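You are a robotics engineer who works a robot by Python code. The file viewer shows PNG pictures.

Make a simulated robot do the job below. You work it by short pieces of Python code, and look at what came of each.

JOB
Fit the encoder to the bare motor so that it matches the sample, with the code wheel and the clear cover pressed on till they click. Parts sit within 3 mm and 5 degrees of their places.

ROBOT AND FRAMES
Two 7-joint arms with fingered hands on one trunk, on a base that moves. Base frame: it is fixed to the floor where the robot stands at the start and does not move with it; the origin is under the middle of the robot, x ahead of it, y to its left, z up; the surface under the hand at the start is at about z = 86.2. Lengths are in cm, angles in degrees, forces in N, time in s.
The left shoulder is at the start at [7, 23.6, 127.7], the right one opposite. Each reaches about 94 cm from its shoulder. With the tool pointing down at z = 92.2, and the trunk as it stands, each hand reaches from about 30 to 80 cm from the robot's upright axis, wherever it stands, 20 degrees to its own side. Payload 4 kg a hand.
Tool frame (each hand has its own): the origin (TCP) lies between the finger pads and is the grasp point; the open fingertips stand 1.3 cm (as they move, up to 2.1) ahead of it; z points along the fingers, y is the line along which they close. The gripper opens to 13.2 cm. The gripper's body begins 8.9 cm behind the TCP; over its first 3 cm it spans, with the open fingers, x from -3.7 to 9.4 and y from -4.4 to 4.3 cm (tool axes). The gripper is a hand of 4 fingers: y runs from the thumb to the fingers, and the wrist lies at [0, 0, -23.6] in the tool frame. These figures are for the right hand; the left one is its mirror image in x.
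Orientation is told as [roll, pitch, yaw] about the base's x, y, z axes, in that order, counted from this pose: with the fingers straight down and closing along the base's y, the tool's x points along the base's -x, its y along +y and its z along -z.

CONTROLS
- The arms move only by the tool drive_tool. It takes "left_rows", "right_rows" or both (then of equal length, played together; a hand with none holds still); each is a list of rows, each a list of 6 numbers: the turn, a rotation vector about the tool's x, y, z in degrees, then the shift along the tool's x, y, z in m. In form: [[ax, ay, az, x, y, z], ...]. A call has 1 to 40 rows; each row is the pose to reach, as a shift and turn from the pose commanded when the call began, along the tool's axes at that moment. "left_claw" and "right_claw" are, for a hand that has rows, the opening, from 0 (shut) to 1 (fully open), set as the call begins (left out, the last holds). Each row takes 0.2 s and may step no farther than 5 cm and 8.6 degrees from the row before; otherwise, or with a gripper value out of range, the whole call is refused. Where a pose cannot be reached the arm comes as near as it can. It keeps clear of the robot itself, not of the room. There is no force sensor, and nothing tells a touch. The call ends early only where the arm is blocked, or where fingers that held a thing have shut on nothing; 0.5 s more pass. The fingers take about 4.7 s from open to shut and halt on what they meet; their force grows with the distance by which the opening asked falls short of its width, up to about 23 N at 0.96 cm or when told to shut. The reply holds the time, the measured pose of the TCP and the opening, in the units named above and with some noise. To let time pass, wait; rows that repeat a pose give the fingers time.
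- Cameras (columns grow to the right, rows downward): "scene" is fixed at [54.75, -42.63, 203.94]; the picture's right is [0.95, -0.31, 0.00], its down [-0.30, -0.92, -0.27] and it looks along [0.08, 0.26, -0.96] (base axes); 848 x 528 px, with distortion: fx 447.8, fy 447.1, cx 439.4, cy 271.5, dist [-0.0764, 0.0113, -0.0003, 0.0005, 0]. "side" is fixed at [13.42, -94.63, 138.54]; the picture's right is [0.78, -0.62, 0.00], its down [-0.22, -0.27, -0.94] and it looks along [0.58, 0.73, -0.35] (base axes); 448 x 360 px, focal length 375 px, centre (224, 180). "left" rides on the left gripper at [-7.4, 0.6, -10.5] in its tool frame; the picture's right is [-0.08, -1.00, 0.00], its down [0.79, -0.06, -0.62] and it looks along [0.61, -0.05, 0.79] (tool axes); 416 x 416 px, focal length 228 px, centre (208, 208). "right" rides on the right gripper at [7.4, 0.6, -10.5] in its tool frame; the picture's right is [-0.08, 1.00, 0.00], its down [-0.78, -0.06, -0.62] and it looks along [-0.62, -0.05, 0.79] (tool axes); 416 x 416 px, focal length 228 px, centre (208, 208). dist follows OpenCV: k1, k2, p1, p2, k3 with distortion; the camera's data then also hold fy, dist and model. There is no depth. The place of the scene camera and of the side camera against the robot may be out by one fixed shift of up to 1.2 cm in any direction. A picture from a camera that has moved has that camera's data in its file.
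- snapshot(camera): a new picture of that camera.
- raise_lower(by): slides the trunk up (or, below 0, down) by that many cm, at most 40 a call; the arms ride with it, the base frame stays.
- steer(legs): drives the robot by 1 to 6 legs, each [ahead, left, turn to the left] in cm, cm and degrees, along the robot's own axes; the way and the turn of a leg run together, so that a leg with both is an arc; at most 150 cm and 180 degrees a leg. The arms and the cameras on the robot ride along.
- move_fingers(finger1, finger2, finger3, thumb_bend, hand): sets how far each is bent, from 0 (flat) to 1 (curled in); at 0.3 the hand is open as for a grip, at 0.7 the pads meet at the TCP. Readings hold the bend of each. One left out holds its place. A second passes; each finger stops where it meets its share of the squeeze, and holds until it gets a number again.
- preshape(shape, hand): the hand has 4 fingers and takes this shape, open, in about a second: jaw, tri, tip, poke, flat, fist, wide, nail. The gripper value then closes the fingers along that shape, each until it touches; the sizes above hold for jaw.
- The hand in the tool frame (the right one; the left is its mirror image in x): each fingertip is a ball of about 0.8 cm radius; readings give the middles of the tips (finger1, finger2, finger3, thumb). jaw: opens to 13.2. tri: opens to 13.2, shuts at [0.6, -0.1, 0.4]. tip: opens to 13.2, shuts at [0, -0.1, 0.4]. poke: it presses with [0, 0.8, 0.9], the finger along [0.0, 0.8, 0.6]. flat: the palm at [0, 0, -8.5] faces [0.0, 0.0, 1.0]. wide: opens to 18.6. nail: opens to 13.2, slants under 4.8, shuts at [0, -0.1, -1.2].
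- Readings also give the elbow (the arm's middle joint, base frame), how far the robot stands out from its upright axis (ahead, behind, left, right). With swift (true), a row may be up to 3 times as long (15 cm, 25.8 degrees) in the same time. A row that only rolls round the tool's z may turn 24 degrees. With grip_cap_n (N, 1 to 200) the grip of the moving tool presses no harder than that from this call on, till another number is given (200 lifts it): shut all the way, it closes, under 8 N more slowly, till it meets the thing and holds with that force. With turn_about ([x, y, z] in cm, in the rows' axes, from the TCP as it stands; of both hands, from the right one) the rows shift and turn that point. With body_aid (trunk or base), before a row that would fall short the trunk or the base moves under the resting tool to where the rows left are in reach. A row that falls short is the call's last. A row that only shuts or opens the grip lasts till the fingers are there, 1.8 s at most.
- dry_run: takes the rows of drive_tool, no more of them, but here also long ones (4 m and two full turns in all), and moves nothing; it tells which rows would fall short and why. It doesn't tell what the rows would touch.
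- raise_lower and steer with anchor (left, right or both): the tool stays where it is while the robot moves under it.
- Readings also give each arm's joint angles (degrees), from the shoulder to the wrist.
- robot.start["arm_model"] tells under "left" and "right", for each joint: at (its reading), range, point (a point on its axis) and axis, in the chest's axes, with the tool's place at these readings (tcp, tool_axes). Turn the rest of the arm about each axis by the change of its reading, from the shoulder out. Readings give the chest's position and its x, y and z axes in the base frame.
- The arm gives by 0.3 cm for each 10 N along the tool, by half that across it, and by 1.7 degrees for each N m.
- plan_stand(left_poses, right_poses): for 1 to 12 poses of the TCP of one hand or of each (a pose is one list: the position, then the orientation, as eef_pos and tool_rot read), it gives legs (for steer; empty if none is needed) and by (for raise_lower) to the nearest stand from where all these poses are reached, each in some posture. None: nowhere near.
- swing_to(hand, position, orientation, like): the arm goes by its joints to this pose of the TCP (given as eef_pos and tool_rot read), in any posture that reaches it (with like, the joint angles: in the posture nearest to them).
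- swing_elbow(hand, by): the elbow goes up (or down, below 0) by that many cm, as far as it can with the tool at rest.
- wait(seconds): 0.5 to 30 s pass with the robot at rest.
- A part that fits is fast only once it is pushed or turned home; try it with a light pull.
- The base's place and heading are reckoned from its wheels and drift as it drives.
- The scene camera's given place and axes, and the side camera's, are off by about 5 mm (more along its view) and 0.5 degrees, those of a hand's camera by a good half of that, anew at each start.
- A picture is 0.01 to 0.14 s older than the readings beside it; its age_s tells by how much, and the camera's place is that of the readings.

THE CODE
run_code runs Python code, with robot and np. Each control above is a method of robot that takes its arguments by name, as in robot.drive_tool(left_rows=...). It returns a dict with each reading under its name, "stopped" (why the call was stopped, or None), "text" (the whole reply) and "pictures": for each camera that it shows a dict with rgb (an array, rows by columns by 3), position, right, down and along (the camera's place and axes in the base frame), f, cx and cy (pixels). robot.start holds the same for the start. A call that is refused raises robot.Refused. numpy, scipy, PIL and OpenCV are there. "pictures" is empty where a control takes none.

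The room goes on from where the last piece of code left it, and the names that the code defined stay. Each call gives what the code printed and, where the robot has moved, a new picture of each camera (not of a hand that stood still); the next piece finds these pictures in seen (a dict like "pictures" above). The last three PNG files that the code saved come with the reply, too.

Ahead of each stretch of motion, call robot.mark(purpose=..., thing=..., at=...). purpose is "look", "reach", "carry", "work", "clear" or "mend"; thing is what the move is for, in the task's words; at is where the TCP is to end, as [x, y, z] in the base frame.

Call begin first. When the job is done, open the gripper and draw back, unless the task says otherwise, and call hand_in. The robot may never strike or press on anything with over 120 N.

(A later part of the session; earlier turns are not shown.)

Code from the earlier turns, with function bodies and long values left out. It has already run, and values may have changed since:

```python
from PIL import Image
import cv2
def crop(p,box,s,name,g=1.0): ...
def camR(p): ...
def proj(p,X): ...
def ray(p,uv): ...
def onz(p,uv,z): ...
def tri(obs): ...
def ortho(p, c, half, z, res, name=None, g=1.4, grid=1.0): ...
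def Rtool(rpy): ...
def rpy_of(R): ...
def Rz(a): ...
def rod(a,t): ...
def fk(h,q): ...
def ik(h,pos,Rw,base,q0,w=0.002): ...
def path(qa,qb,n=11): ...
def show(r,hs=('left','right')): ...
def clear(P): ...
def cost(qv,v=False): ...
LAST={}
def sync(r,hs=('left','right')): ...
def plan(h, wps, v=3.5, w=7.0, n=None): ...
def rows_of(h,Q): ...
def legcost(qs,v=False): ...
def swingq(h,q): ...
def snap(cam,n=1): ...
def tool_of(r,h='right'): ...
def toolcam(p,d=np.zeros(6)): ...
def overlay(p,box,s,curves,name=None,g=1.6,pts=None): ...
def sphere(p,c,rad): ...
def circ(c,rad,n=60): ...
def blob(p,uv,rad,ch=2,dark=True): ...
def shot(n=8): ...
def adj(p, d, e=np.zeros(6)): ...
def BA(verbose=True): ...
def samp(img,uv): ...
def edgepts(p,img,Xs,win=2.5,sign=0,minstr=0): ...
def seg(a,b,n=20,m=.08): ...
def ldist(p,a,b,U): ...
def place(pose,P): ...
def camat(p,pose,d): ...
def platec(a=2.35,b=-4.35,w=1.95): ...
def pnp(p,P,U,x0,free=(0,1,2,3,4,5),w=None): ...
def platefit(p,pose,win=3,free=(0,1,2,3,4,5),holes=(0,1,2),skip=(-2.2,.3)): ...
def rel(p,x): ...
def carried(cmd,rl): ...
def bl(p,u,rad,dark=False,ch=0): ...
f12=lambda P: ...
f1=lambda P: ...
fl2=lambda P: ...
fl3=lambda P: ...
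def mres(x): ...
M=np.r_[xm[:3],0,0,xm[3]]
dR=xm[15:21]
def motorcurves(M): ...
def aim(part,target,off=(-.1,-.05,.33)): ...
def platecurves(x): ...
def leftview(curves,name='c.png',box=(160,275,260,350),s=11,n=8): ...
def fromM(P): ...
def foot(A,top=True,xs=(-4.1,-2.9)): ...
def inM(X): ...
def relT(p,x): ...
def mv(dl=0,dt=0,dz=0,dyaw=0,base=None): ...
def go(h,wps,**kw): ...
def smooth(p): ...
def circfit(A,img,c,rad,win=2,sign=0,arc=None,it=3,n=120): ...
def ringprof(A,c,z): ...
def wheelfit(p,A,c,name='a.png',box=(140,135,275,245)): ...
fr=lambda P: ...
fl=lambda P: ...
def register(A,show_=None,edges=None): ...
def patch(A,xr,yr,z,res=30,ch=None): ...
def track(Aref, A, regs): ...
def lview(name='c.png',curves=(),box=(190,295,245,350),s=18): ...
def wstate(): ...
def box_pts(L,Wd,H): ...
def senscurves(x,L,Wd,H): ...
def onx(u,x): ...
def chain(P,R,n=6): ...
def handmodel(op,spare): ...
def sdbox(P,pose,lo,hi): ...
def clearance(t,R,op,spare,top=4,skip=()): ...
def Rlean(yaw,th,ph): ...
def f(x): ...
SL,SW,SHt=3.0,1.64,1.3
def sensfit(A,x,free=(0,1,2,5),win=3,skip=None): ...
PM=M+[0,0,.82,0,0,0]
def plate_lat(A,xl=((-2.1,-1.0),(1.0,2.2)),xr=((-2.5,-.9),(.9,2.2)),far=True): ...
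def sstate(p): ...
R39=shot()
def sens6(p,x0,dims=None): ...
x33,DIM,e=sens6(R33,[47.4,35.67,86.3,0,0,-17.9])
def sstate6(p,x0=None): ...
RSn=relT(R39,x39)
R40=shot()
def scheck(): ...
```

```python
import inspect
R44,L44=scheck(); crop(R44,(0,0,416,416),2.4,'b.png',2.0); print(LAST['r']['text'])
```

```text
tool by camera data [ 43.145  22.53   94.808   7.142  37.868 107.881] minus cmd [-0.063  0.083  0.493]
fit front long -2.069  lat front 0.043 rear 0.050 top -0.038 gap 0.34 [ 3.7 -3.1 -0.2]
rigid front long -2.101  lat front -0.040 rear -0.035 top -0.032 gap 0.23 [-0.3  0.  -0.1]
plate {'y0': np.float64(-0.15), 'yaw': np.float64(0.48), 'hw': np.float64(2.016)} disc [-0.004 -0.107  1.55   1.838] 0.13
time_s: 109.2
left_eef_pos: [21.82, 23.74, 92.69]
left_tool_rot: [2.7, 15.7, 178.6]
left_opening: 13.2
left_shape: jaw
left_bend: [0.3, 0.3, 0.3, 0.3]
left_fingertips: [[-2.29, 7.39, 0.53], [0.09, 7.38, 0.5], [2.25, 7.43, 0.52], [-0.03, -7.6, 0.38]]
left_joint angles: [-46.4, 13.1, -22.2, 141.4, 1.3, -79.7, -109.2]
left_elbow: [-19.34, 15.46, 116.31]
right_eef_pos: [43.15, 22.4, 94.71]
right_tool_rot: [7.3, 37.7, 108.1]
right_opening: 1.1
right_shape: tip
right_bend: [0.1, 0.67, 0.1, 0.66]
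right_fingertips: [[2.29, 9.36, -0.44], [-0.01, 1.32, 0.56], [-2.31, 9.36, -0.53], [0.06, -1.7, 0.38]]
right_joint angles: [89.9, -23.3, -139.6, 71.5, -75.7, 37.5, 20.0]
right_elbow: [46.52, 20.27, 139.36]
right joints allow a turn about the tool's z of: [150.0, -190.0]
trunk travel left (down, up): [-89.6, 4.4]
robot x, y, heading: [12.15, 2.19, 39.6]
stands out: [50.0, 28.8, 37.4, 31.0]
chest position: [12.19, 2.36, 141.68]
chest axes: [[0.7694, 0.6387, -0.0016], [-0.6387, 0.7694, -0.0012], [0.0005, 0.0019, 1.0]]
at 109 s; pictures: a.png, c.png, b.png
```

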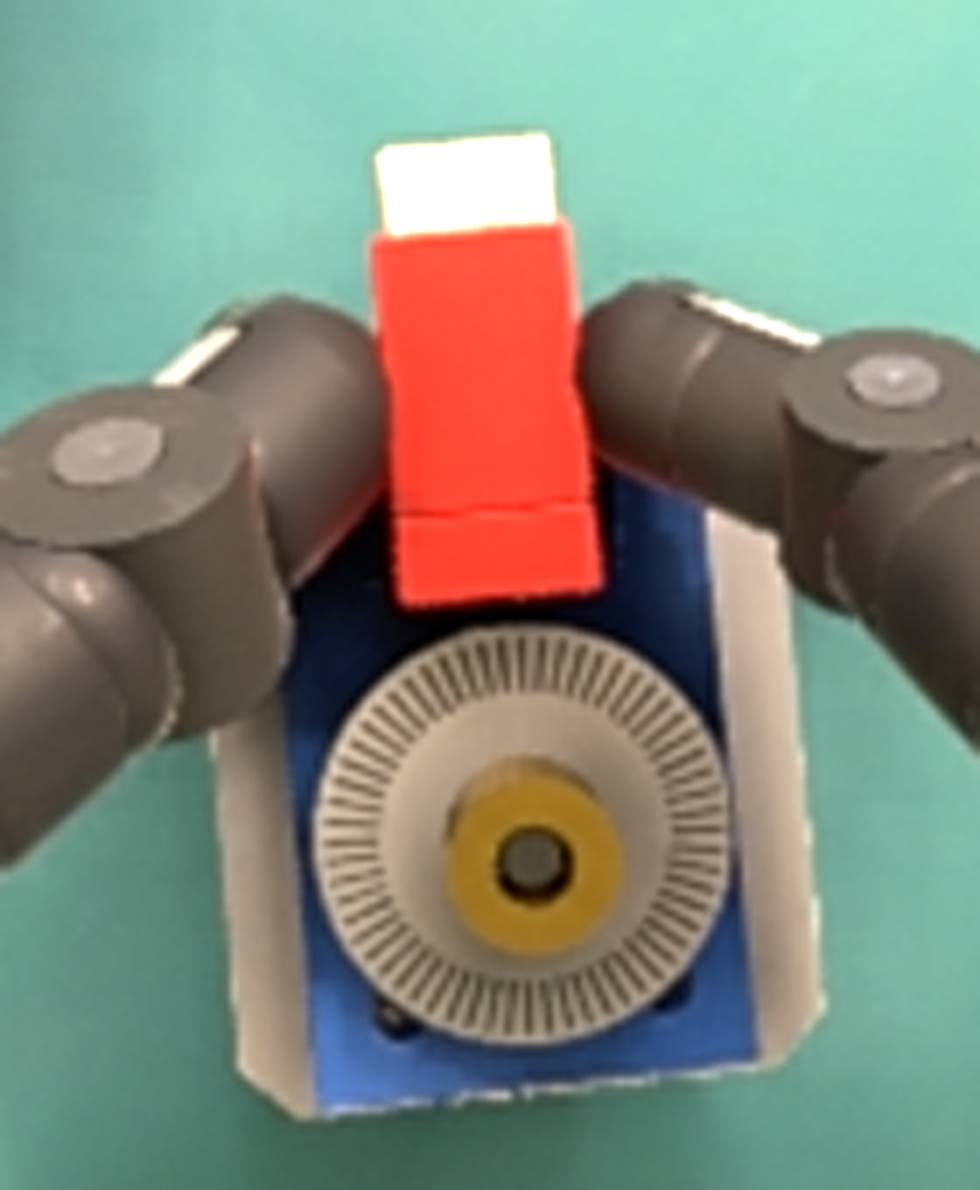

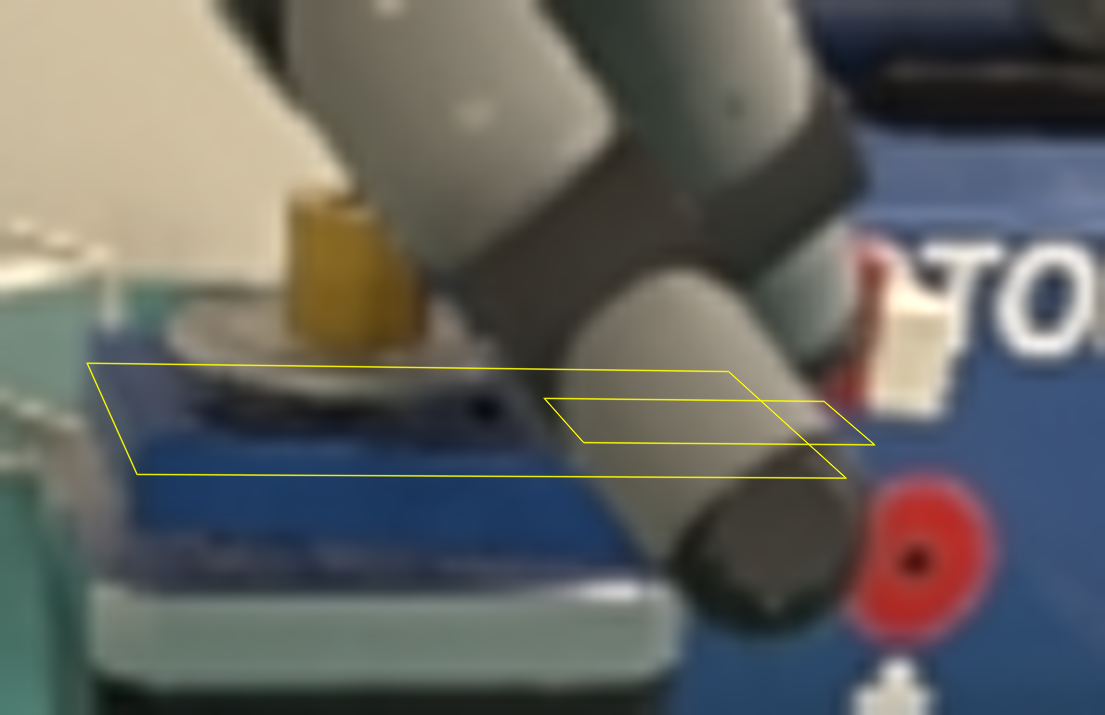

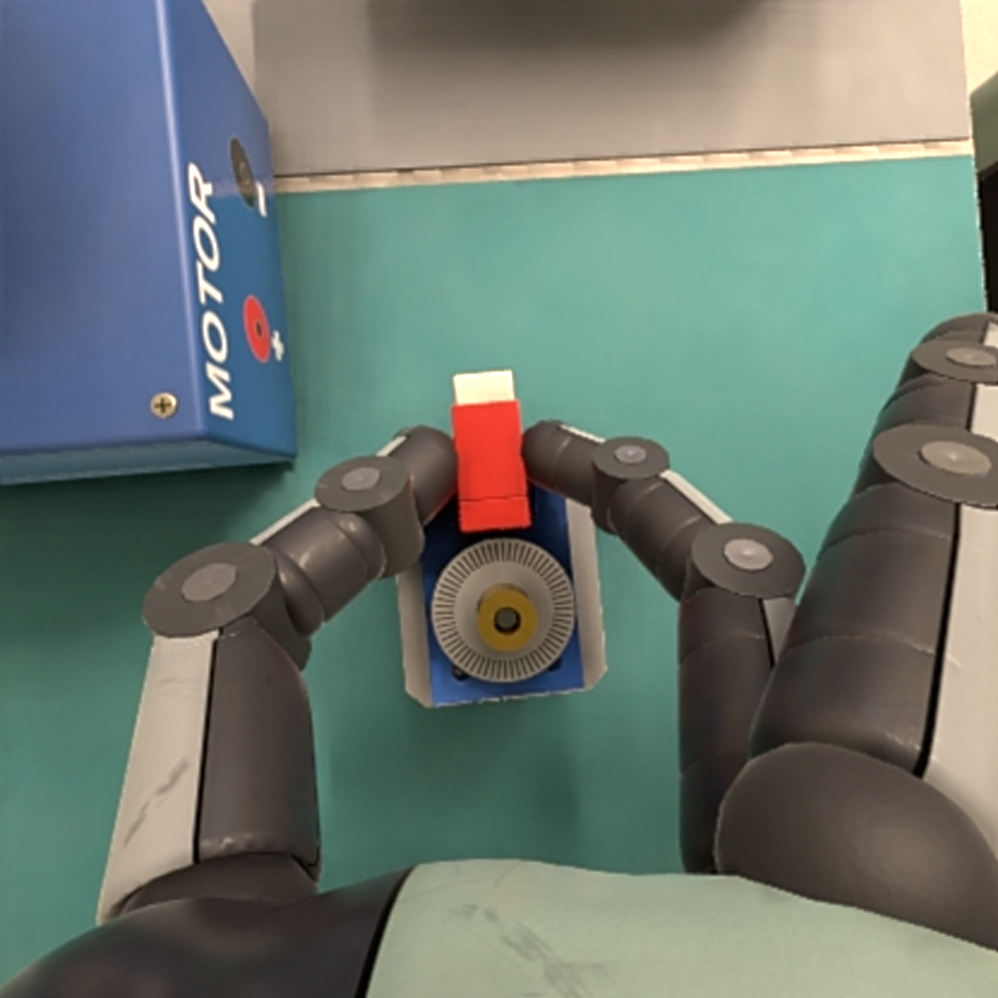

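```python
for i in range(33,45):
    p=globals()['R%d'%i]
    xc=carried(p['tool'],RSn)
    try:
        x,_,e=sens6(p,xc,DIM)
    except Exception as ex: x=xc*0
    print(i,'cmdM',inM(p['cmd'][:3]).round(3),'tool-cmd',(Rz(-M[5])@(p['tool'][:3]-p['cmd'][:3])).round(3),'rigid',inM(xc[:3]).round(3),(xc[3:]-M[3:]).round(1),'fit',inM(x[:3]).round(3),(x[3:]-M[3:]).round(1), p['read']['right_fingertips'][1],p['read']['right_fingertips'][3])
ims=[crop(globals()['R%d'%i],(160,145,260,300),4,None,2.6) for i in (36,37,38,39,40,41,42,44)]
Image.fromarray(np.vstack([np.hstack(ims[:4]),np.hstack(ims[4:])])).save('a.png')
ims=[crop(globals()['L%d'%i],(160,280,245,335),7,None,1.6)[::-1,::-1] for i in (38,39,40,41,42,44)]
Image.fromarray(np.vstack([np.hstack(ims[:2]),np.hstack(ims[2:4]),np.hstack(ims[4:])])).save('b.png')
```

```text
33 cmdM [ 8.698 -6.377 -5.313] tool-cmd [0.264 0.08  0.976] rigid [ 7.933 -7.412 -5.862] [  -3.8   -1.7 -124.9] fit [ 8.032 -7.546 -5.887] [  -0.4    0.1 -122.8] [0.04, 2.2, 0.54] [0.02, -2.22, 0.28]
34 cmdM [ 8.737 -6.388 -4.933] tool-cmd [0.084 0.041 0.557] rigid [ 7.784 -7.455 -5.901] [  -4.2   -1.7 -124.9] fit [ 7.795 -7.48  -5.936] [  -0.4   -0.  -124.4] [-0.05, 1.22, 0.55] [0.01, -1.73, 0.41]
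35 cmdM [ 7.831 -8.63  -2.333] tool-cmd [0.177 0.099 0.495] rigid [ 6.968 -9.644 -3.356] [  -4.    -1.9 -125.1] fit [ 7.045 -9.741 -3.247] [  -0.8   -0.8 -123.3] [0.03, 1.28, 0.4] [0.01, -1.73, 0.41]
36 cmdM [-3.689  0.03   3.567] tool-cmd [0.19  0.057 0.457] rigid [-2.001 -0.173  2.502] [-4.1 -1.8 -1.7] fit [-2.041 -0.056  2.284] [-0.3  1.2 -0.4] [0.03, 1.28, 0.4] [0.01, -1.73, 0.41]
37 cmdM [-3.789 -0.07   2.467] tool-cmd [0.154 0.206 0.477] rigid [-2.139 -0.111  1.418] [-4.  -1.6 -1.3] fit [-2.154  0.016  1.314] [-0.1  0.6  0.1] [0.03, 1.28, 0.4] [0.01, -1.73, 0.41]
38 cmdM [-3.739 -0.025  1.997] tool-cmd [-0.028  0.05   0.557] rigid [-2.272 -0.222  1.028] [-4.1 -1.6 -1.3] fit [-2.235 -0.155  1.201] [-7.  -2.9  0.3] [0.03, 1.28, 0.4] [0.01, -1.63, 0.32]
39 cmdM [-3.739 -0.025  2.547] tool-cmd [ 0.102 -0.06   0.447] rigid [-2.142 -0.329  1.467] [-4.1 -1.6 -1.2] fit [-2.141 -0.329  1.521] [-4.1 -2.4 -1.2] [0.03, 1.28, 0.4] [0.06, -1.7, 0.38]
40 cmdM [-3.658  0.084  2.432] tool-cmd [0.172 0.054 0.535] rigid [-2.029  0.03   1.387] [-0.1  0.  -0.1] fit [-2.031  0.036  1.424] [ 0.3 -0.6 -0.2] [0.03, 1.28, 0.4] [0.06, -1.7, 0.38]
41 cmdM [-3.658  0.074  2.132] tool-cmd [0.062 0.041 0.523] rigid [-2.141  0.004  1.075] [-0.3  0.  -0.1] fit [-2.119  0.03   1.206] [ 1.8 -2.1 -0.2] [0.03, 1.28, 0.4] [0.06, -1.7, 0.38]
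42 cmdM [-3.658 -0.016  2.132] tool-cmd [0.194 0.065 0.582] rigid [-2.007 -0.062  1.136] [-0.3 -0.  -0. ] fit [-1.984 -0.011  1.284] [ 2.5 -2.5  0.1] [0.03, 1.28, 0.4] [0.06, -1.7, 0.38]
43 cmdM [-3.658 -0.096  2.132] tool-cmd [0.097 0.039 0.493] rigid [-2.105 -0.168  1.046] [-0.3  0.  -0.1] fit [-2.074 -0.086  1.22 ] [ 3.7 -3.  -0.2] [-0.01, 1.32, 0.56] [0.06, -1.7, 0.38]
44 cmdM [-3.658 -0.096  2.132] tool-cmd [0.097 0.039 0.493] rigid [-2.105 -0.168  1.046] [-0.3  0.  -0.1] fit [-2.074 -0.085  1.221] [ 3.7 -3.1 -0.2] [-0.01, 1.32, 0.56] [0.06, -1.7, 0.38]
at 109 s; pictures: a.png, b.png
```

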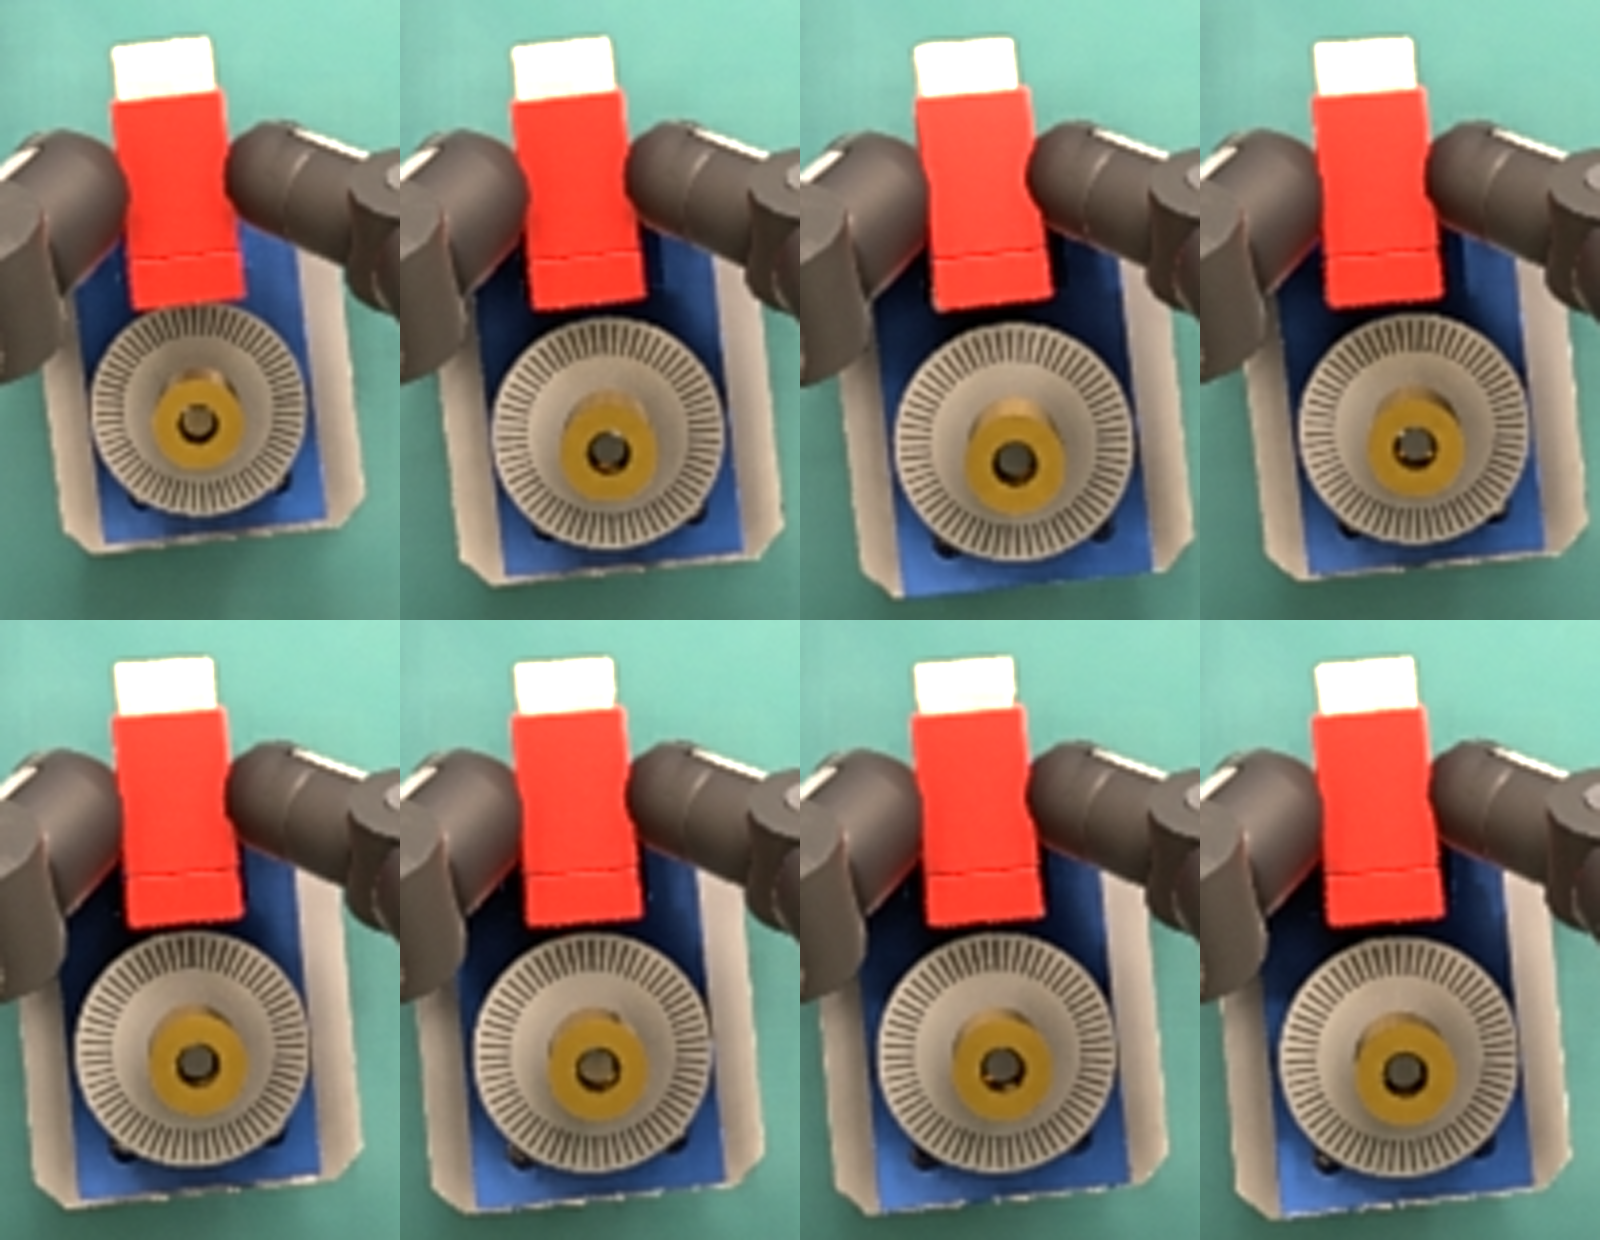

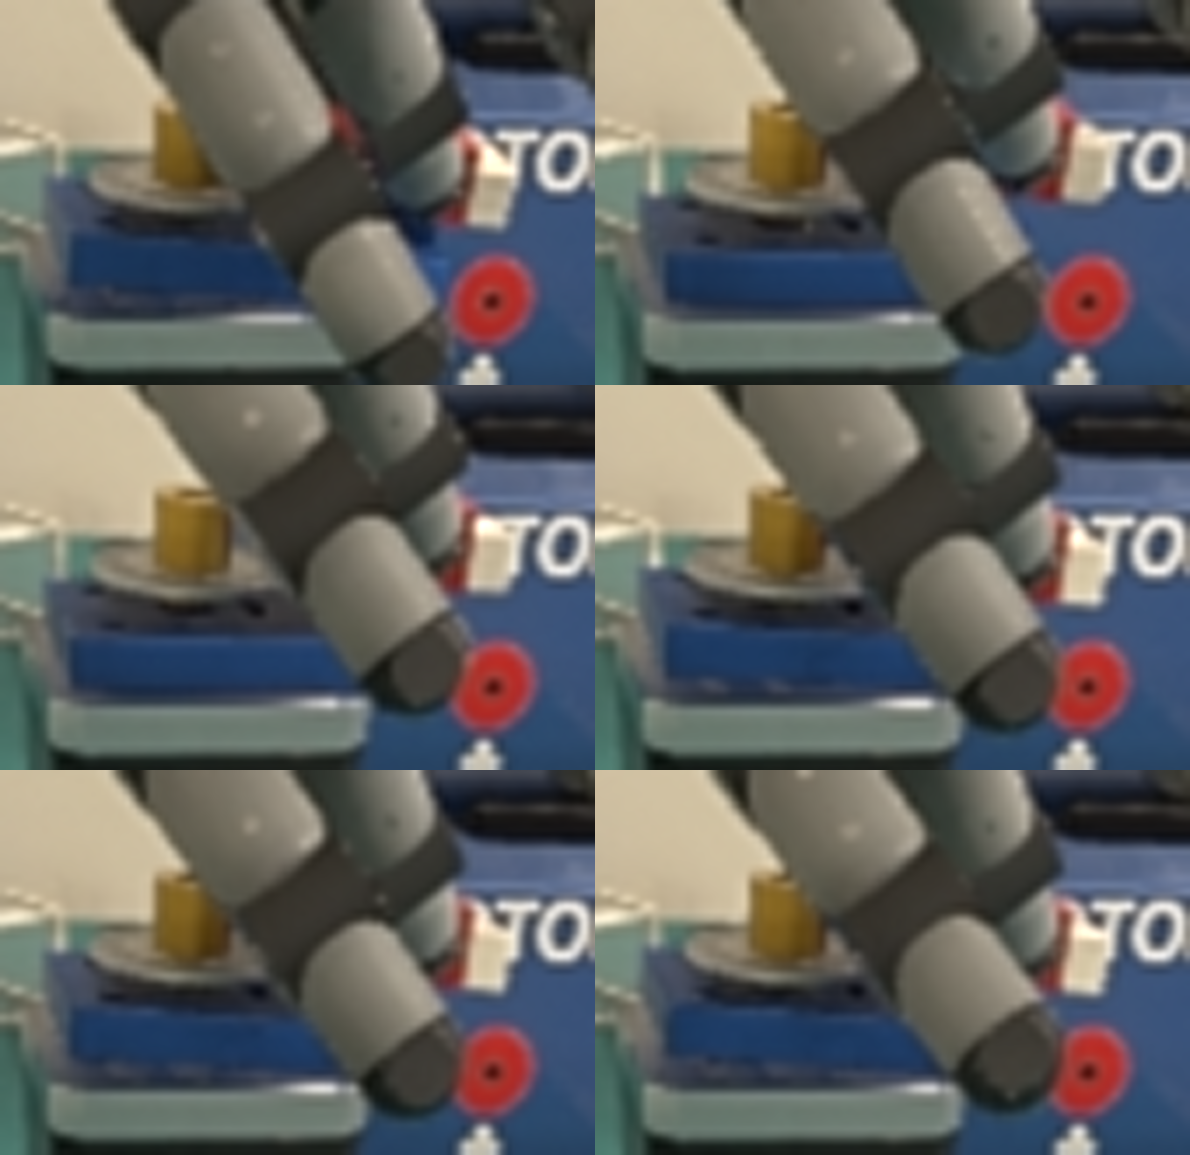

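```python
c=mv(0,0,0.22)
robot.mark(purpose='mend',thing='sensor',at=list(c[:3]))
go('right',[c],n=3,quiet=True)
R45,L45=scheck()
```

```text
cmd [ 43.208  22.446  94.535   7.444  37.686 108.07 ] off [-0.018  0.154  0.475]
tool by camera data [ 43.1    22.594  94.936   7.08   37.764 107.965] minus cmd [-0.108  0.148  0.401]
fit front long -2.016  lat front -0.060 rear -0.092 top -0.100 gap 0.43 [ 1.  -1.8  0.8]
rigid front long -2.016  lat front -0.123 rear -0.123 top -0.116 gap 0.36 [-0.3 -0.1  0. ]
plate {'y0': np.float64(-0.044), 'yaw': np.float64(0.54), 'hw': np.float64(1.984)} disc [-0.012  0.011  1.55   1.829] 0.12
at 110 s; pictures: scene, side, a.png, c.png
```

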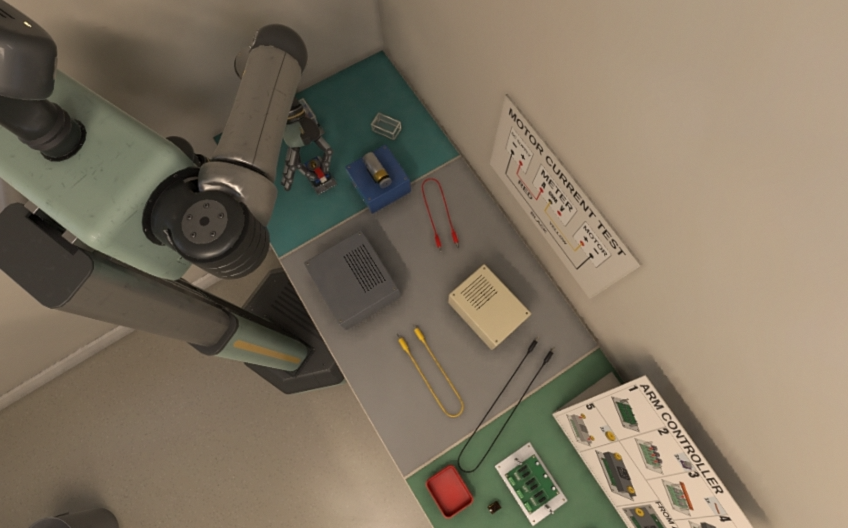

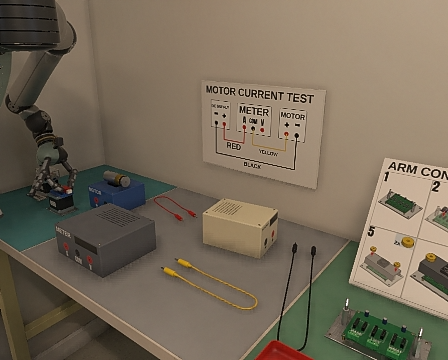

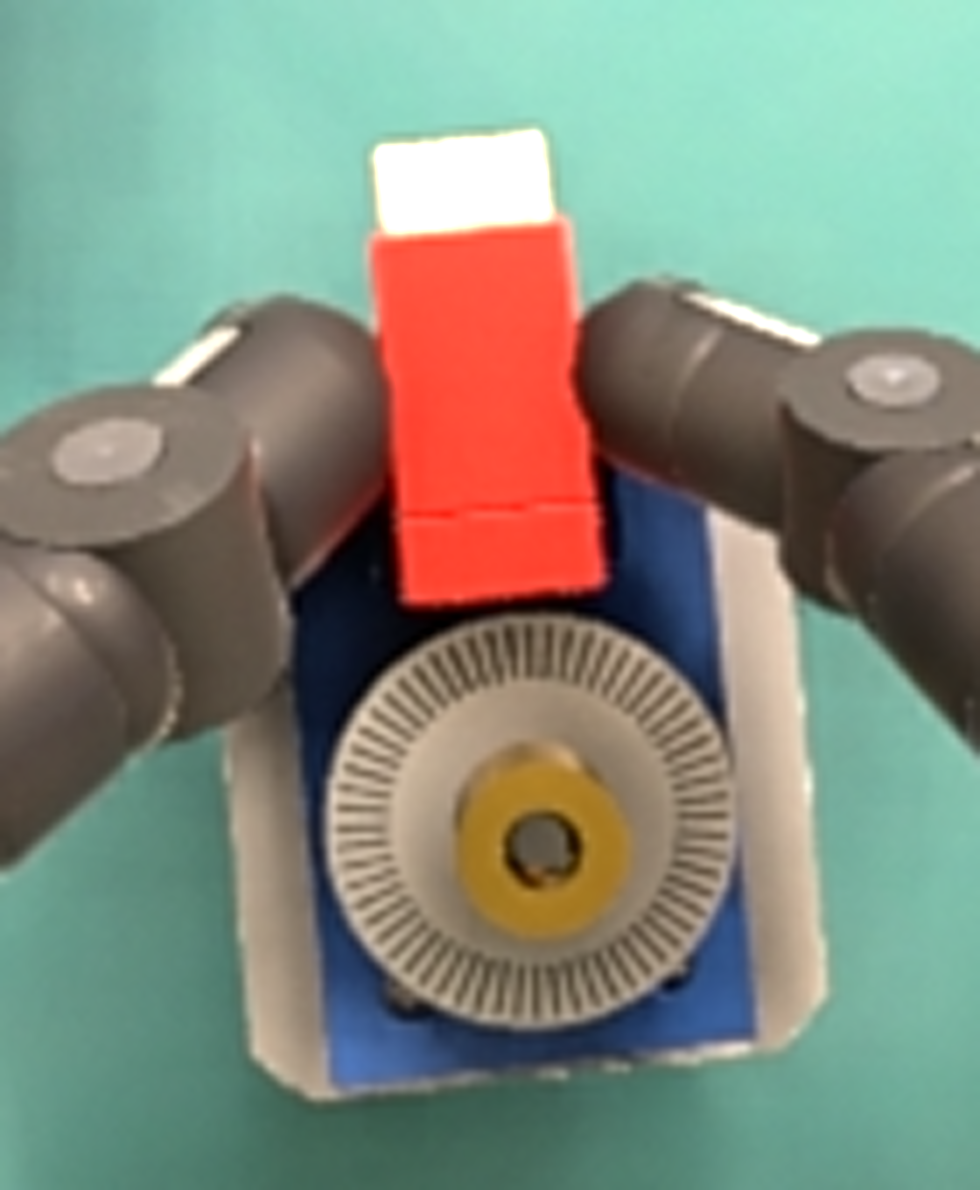

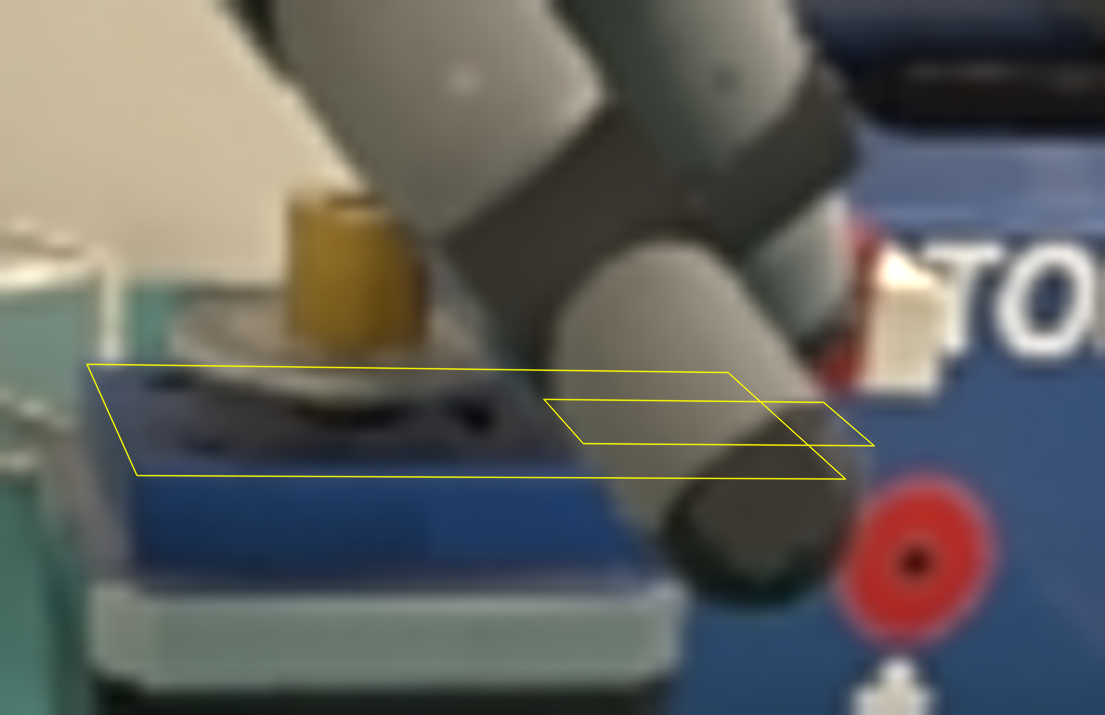

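```python
for i in [36,37,38,39,40,41,42,43,45]:
    p=globals()['R%d'%i]; A=adj(p,dR); pl=plate_lat(A)
    d,U=circfit(A,A['F'][...,0],fromM([0,pl['y0'],1.55]),1.8,2,arc=[(0,125)]); d=np.r_[inM(d[:3]),d[3]]
    o=Rz(-M[5])@(p['tool'][:3]-p['cmd'][:3])
    hc_=A['position'][2]-M[2]-1.55
    print(i,'cmd',inM(p['cmd'][:3]).round(3),'true off',(o-[d[0],d[1],hc_*(1-1.8/d[3])]).round(3),'disc',d.round(3),pl['y0']-d[1],pl['yaw'],p['read']['right_joint angles'],p['read']['chest position'])
def enh(p,box,s,ch=2,lo=0,hi=50):
    a=p['F'][box[1]:box[3],box[0]:box[2],ch]; a=cv2.resize(a,None,fx=s,fy=s,interpolation=cv2.INTER_CUBIC)
    return np.clip((a-lo)/(hi-lo)*255,0,255).astype(np.uint8)
p=snap('right',30)
Image.fromarray(np.vstack([enh(q,(175,195,245,240),12) for q in (R39,R40,p)])).save('a.png')
```

```text
36 cmd [-3.689  0.03   3.567] true off [0.21  0.212 0.188] disc [-0.02  -0.155  1.55   1.832] 0.013979789433459955 -0.03 [94.7, -22.5, -138.2, 78.7, -71.9, 36.1, 29.0] [12.13, 2.32, 141.71]
37 cmd [-3.789 -0.07   2.467] true off [0.132 0.15  0.225] disc [0.022 0.055 1.55  1.833] 0.012676128128916164 -0.15 [91.4, -21.6, -137.0, 76.2, -75.2, 33.1, 26.4] [12.19, 2.35, 141.68]
38 cmd [-3.739 -0.025  1.997] true off [0.028 0.022 0.3  ] disc [-0.057  0.028  1.55   1.834] -0.028908305780376425 -0.0 [90.8, -21.8, -137.6, 75.4, -75.0, 33.1, 26.1] [12.17, 2.31, 141.68]
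39 cmd [-3.739 -0.025  2.547] true off [ 0.126 -0.003  0.256] disc [-0.025 -0.057  1.55   1.825] -0.03776417801242365 0.1 [91.4, -21.5, -137.0, 76.1, -75.3, 33.2, 26.2] [12.21, 2.36, 141.68]
40 cmd [-3.658  0.084  2.432] true off [0.165 0.04  0.196] disc [0.008 0.015 1.55  1.844] -0.04150990782490598 -0.22 [90.4, -23.3, -139.3, 71.9, -75.9, 37.7, 20.2] [12.19, 2.37, 141.68]
41 cmd [-3.658  0.074  2.132] true off [0.167 0.07  0.283] disc [-0.106 -0.029  1.55   1.832] -0.03814670963987435 -0.29 [90.0, -23.4, -139.5, 71.5, -75.8, 37.7, 20.0] [12.2, 2.34, 141.69]
42 cmd [-3.658 -0.016  2.132] true off [0.149 0.086 0.227] disc [ 0.046 -0.021  1.55   1.847] -0.05191194266213154 0.34 [89.9, -23.4, -139.6, 71.4, -75.8, 37.7, 19.9] [12.18, 2.34, 141.68]
43 cmd [-3.658 -0.096  2.132] true off [0.101 0.146 0.205] disc [-0.004 -0.107  1.55   1.838] -0.04295746547954579 0.47 [89.9, -23.3, -139.6, 71.5, -75.7, 37.5, 20.0] [12.19, 2.36, 141.68]
45 cmd [-3.658 -0.096  2.352] true off [0.183 0.056 0.176] disc [-0.012  0.011  1.55   1.829] -0.05451323052898087 0.54 [90.2, -23.3, -139.5, 71.5, -75.9, 37.7, 19.8] [12.19, 2.36, 141.68]
at 110 s; pictures: a.png
```

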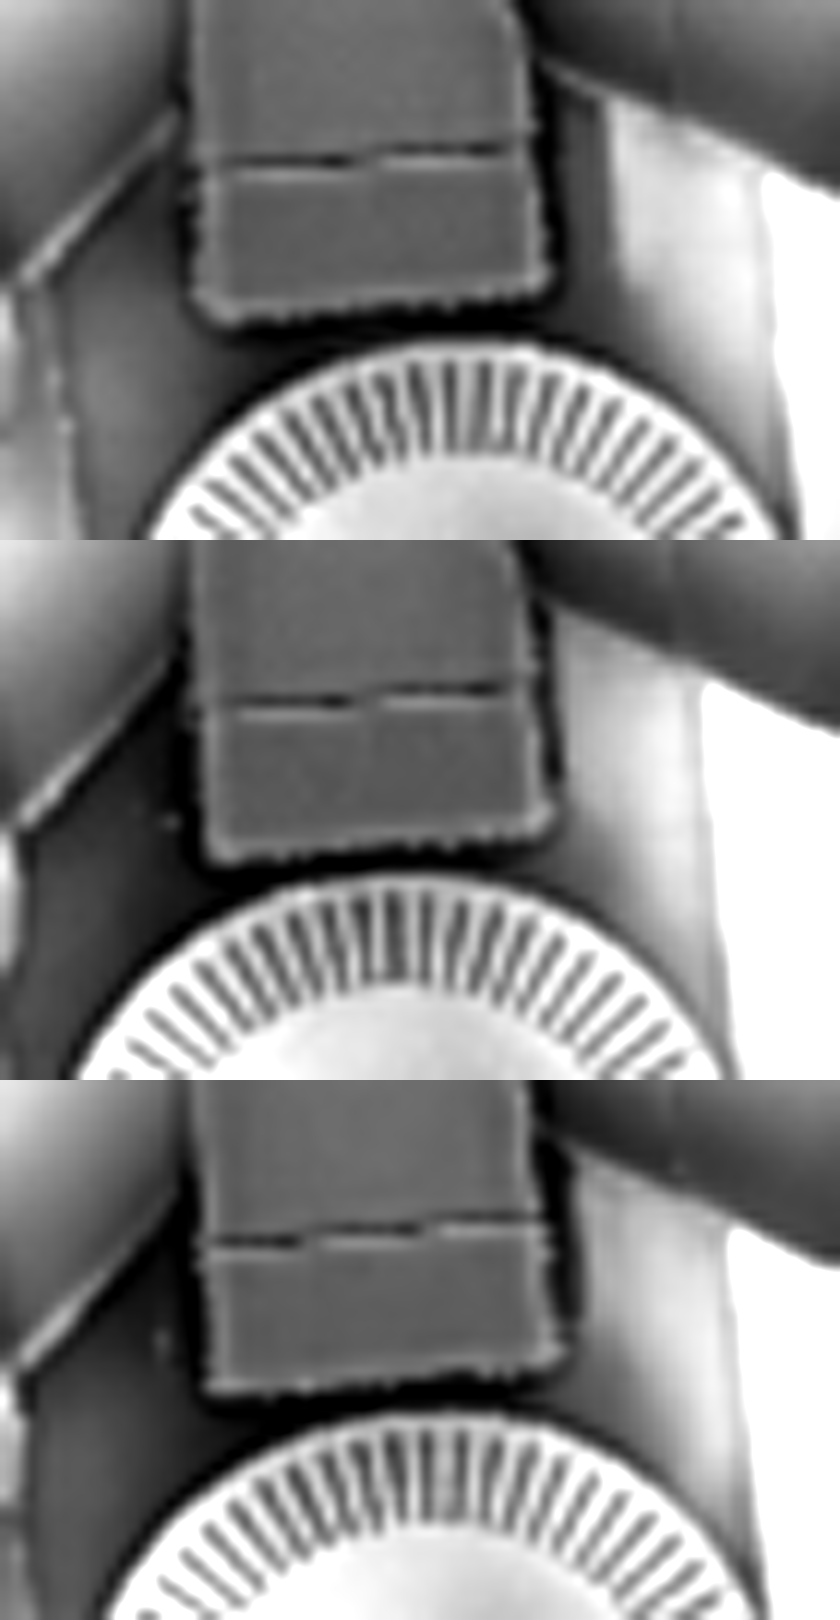

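```python
c=mv(0.03,0.0,-0.25)
robot.mark(purpose='carry',thing='sensor',at=list(c[:3]))
go('right',[c],n=3,quiet=True)
R46,L46=scheck()
```

```text
cmd [ 43.2    22.475  94.285   7.444  37.686 108.07 ] off [-0.1    0.195  0.545]
tool by camera data [ 43.299  22.784  94.944   7.081  37.793 107.93 ] minus cmd [0.099 0.309 0.659]
fit front long -1.955  lat front -0.189 rear -0.224 top -0.233 gap 0.38 [ 1.1 -1.7  0.9]
rigid front long -1.943  lat front -0.264 rear -0.263 top -0.257 gap 0.36 [-0.3 -0.1 -0. ]
plate {'y0': np.float64(-0.033), 'yaw': np.float64(-0.02), 'hw': np.float64(1.855)} disc [ 0.047 -0.201  1.55   1.867] 0.12
at 111 s; pictures: scene, side, a.png, c.png
```

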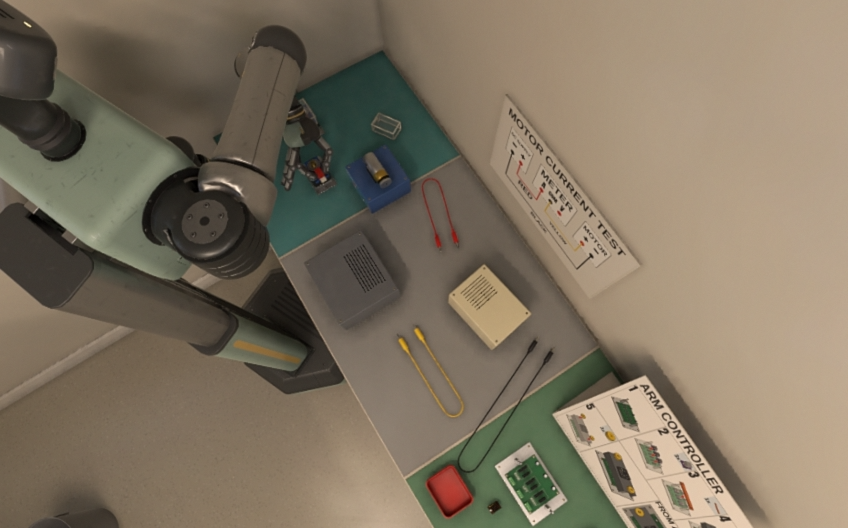

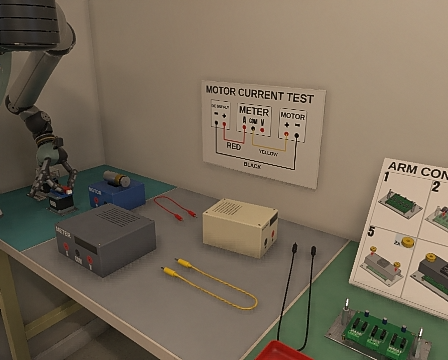

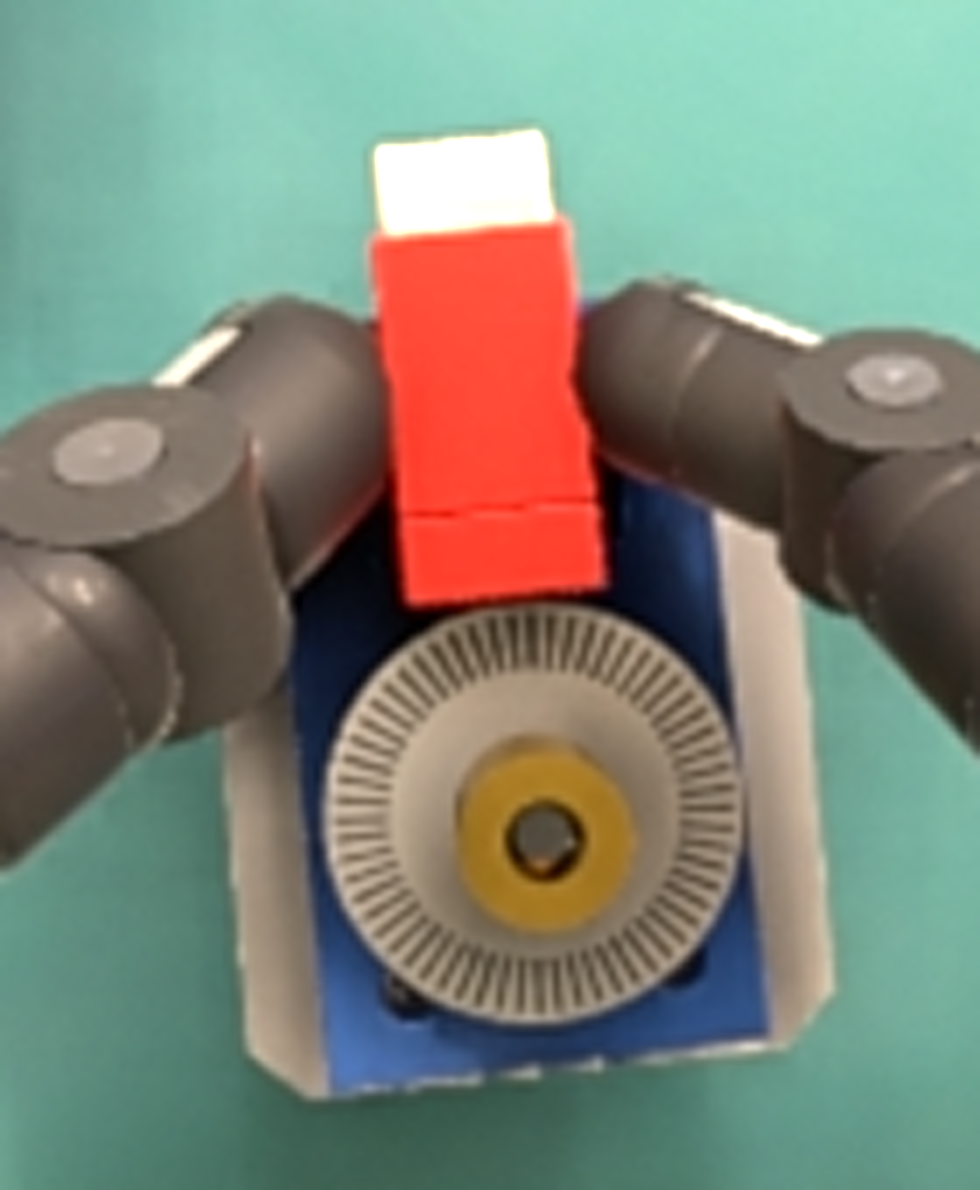

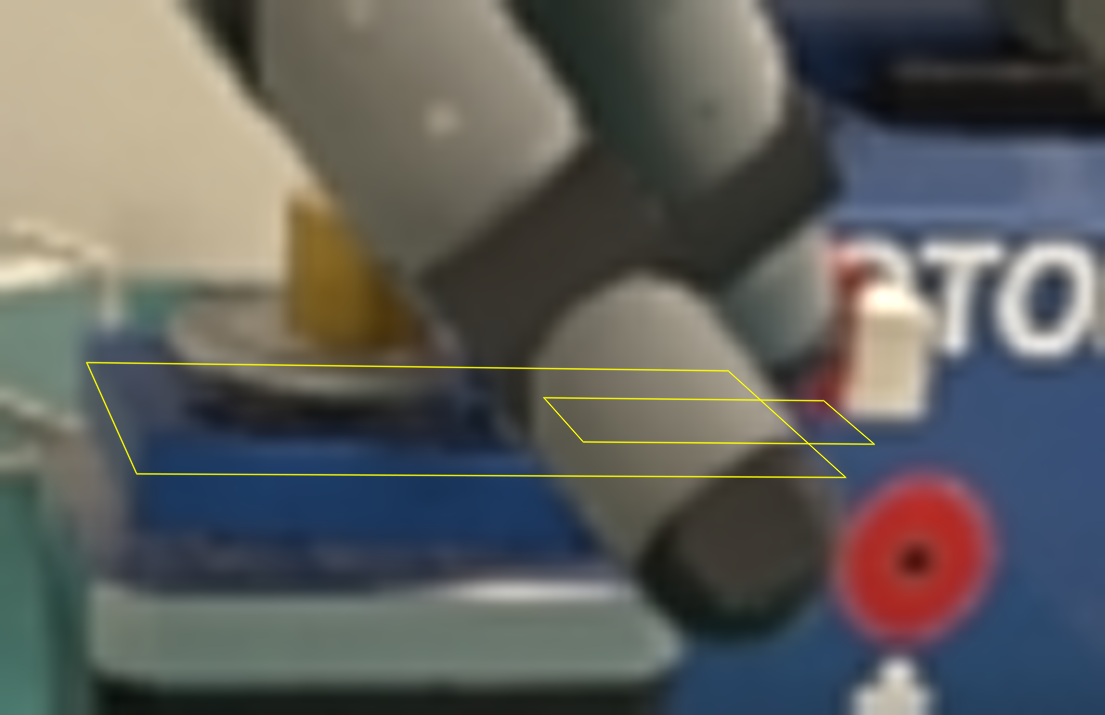

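```python
for i in [33,34,35,37,38,39,40,41,43,45,46]:
    p=globals()['R%d'%i]; xc=carried(p['tool'],RSn); x,_,e=sens6(p,xc,DIM)
    R=Rtool(*p['tool'][3:]) if Rtool.__code__.co_argcount==3 else Rtool(p['tool'][3:])
    ft=np.array(p['read']['right_fingertips'])[[1,3]]@R.T+p['tool'][:3]
    c=place(x,[-1.8,0,0])
    print(i,'finger,thumb rel. sensor bottom (long,lat,z)',((ft-c)@Rz(x[5])).round(2).tolist(),'roll',x[3:5].round(1))
ims=[crop(globals()['L%d'%i],(160,290,245,335),12,None,1.9)[::-1,::-1] for i in (44,45,46)]
Image.fromarray(np.vstack(ims)).save('b.png')
D=snap('side',25); crop(D,(40,165,90,215),20,'a.png',2.0)
S=snap('scene',25); crop(S,(295,150,345,200),20,'c.png',2.0)
```

```text
33 finger,thumb rel. sensor bottom (long,lat,z) [[0.02, 2.34, 1.22], [-0.06, -2.09, 1.25]] roll [-0.4  0.1]
34 finger,thumb rel. sensor bottom (long,lat,z) [[0.04, 1.45, 1.13], [-0.02, -1.5, 1.18]] roll [-0.4 -0. ]
35 finger,thumb rel. sensor bottom (long,lat,z) [[0.07, 1.44, 1.17], [-0.08, -1.56, 1.05]] roll [-0.8 -0.8]
37 finger,thumb rel. sensor bottom (long,lat,z) [[0.12, 1.42, 1.35], [-0.01, -1.58, 1.23]] roll [-0.1  0.6]
38 finger,thumb rel. sensor bottom (long,lat,z) [[0.07, 1.49, 1.18], [-0.01, -1.42, 1.14]] roll [-7.  -2.9]
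39 finger,thumb rel. sensor bottom (long,lat,z) [[0.06, 1.51, 1.28], [-0.01, -1.47, 1.22]] roll [-4.1 -2.4]
40 finger,thumb rel. sensor bottom (long,lat,z) [[0.1, 1.41, 1.39], [0.03, -1.56, 1.13]] roll [ 0.3 -0.6]
41 finger,thumb rel. sensor bottom (long,lat,z) [[0.08, 1.39, 1.35], [0.01, -1.58, 1.09]] roll [ 1.8 -2.1]
43 finger,thumb rel. sensor bottom (long,lat,z) [[0.0, 1.39, 1.19], [-0.01, -1.64, 1.07]] roll [ 3.7 -3. ]
45 finger,thumb rel. sensor bottom (long,lat,z) [[0.05, 1.44, 1.21], [-0.0, -1.59, 1.1]] roll [ 1.  -1.8]
46 finger,thumb rel. sensor bottom (long,lat,z) [[0.07, 1.43, 1.26], [0.01, -1.6, 1.15]] roll [ 1.1 -1.7]
at 111 s; pictures: b.png, a.png, c.png
```

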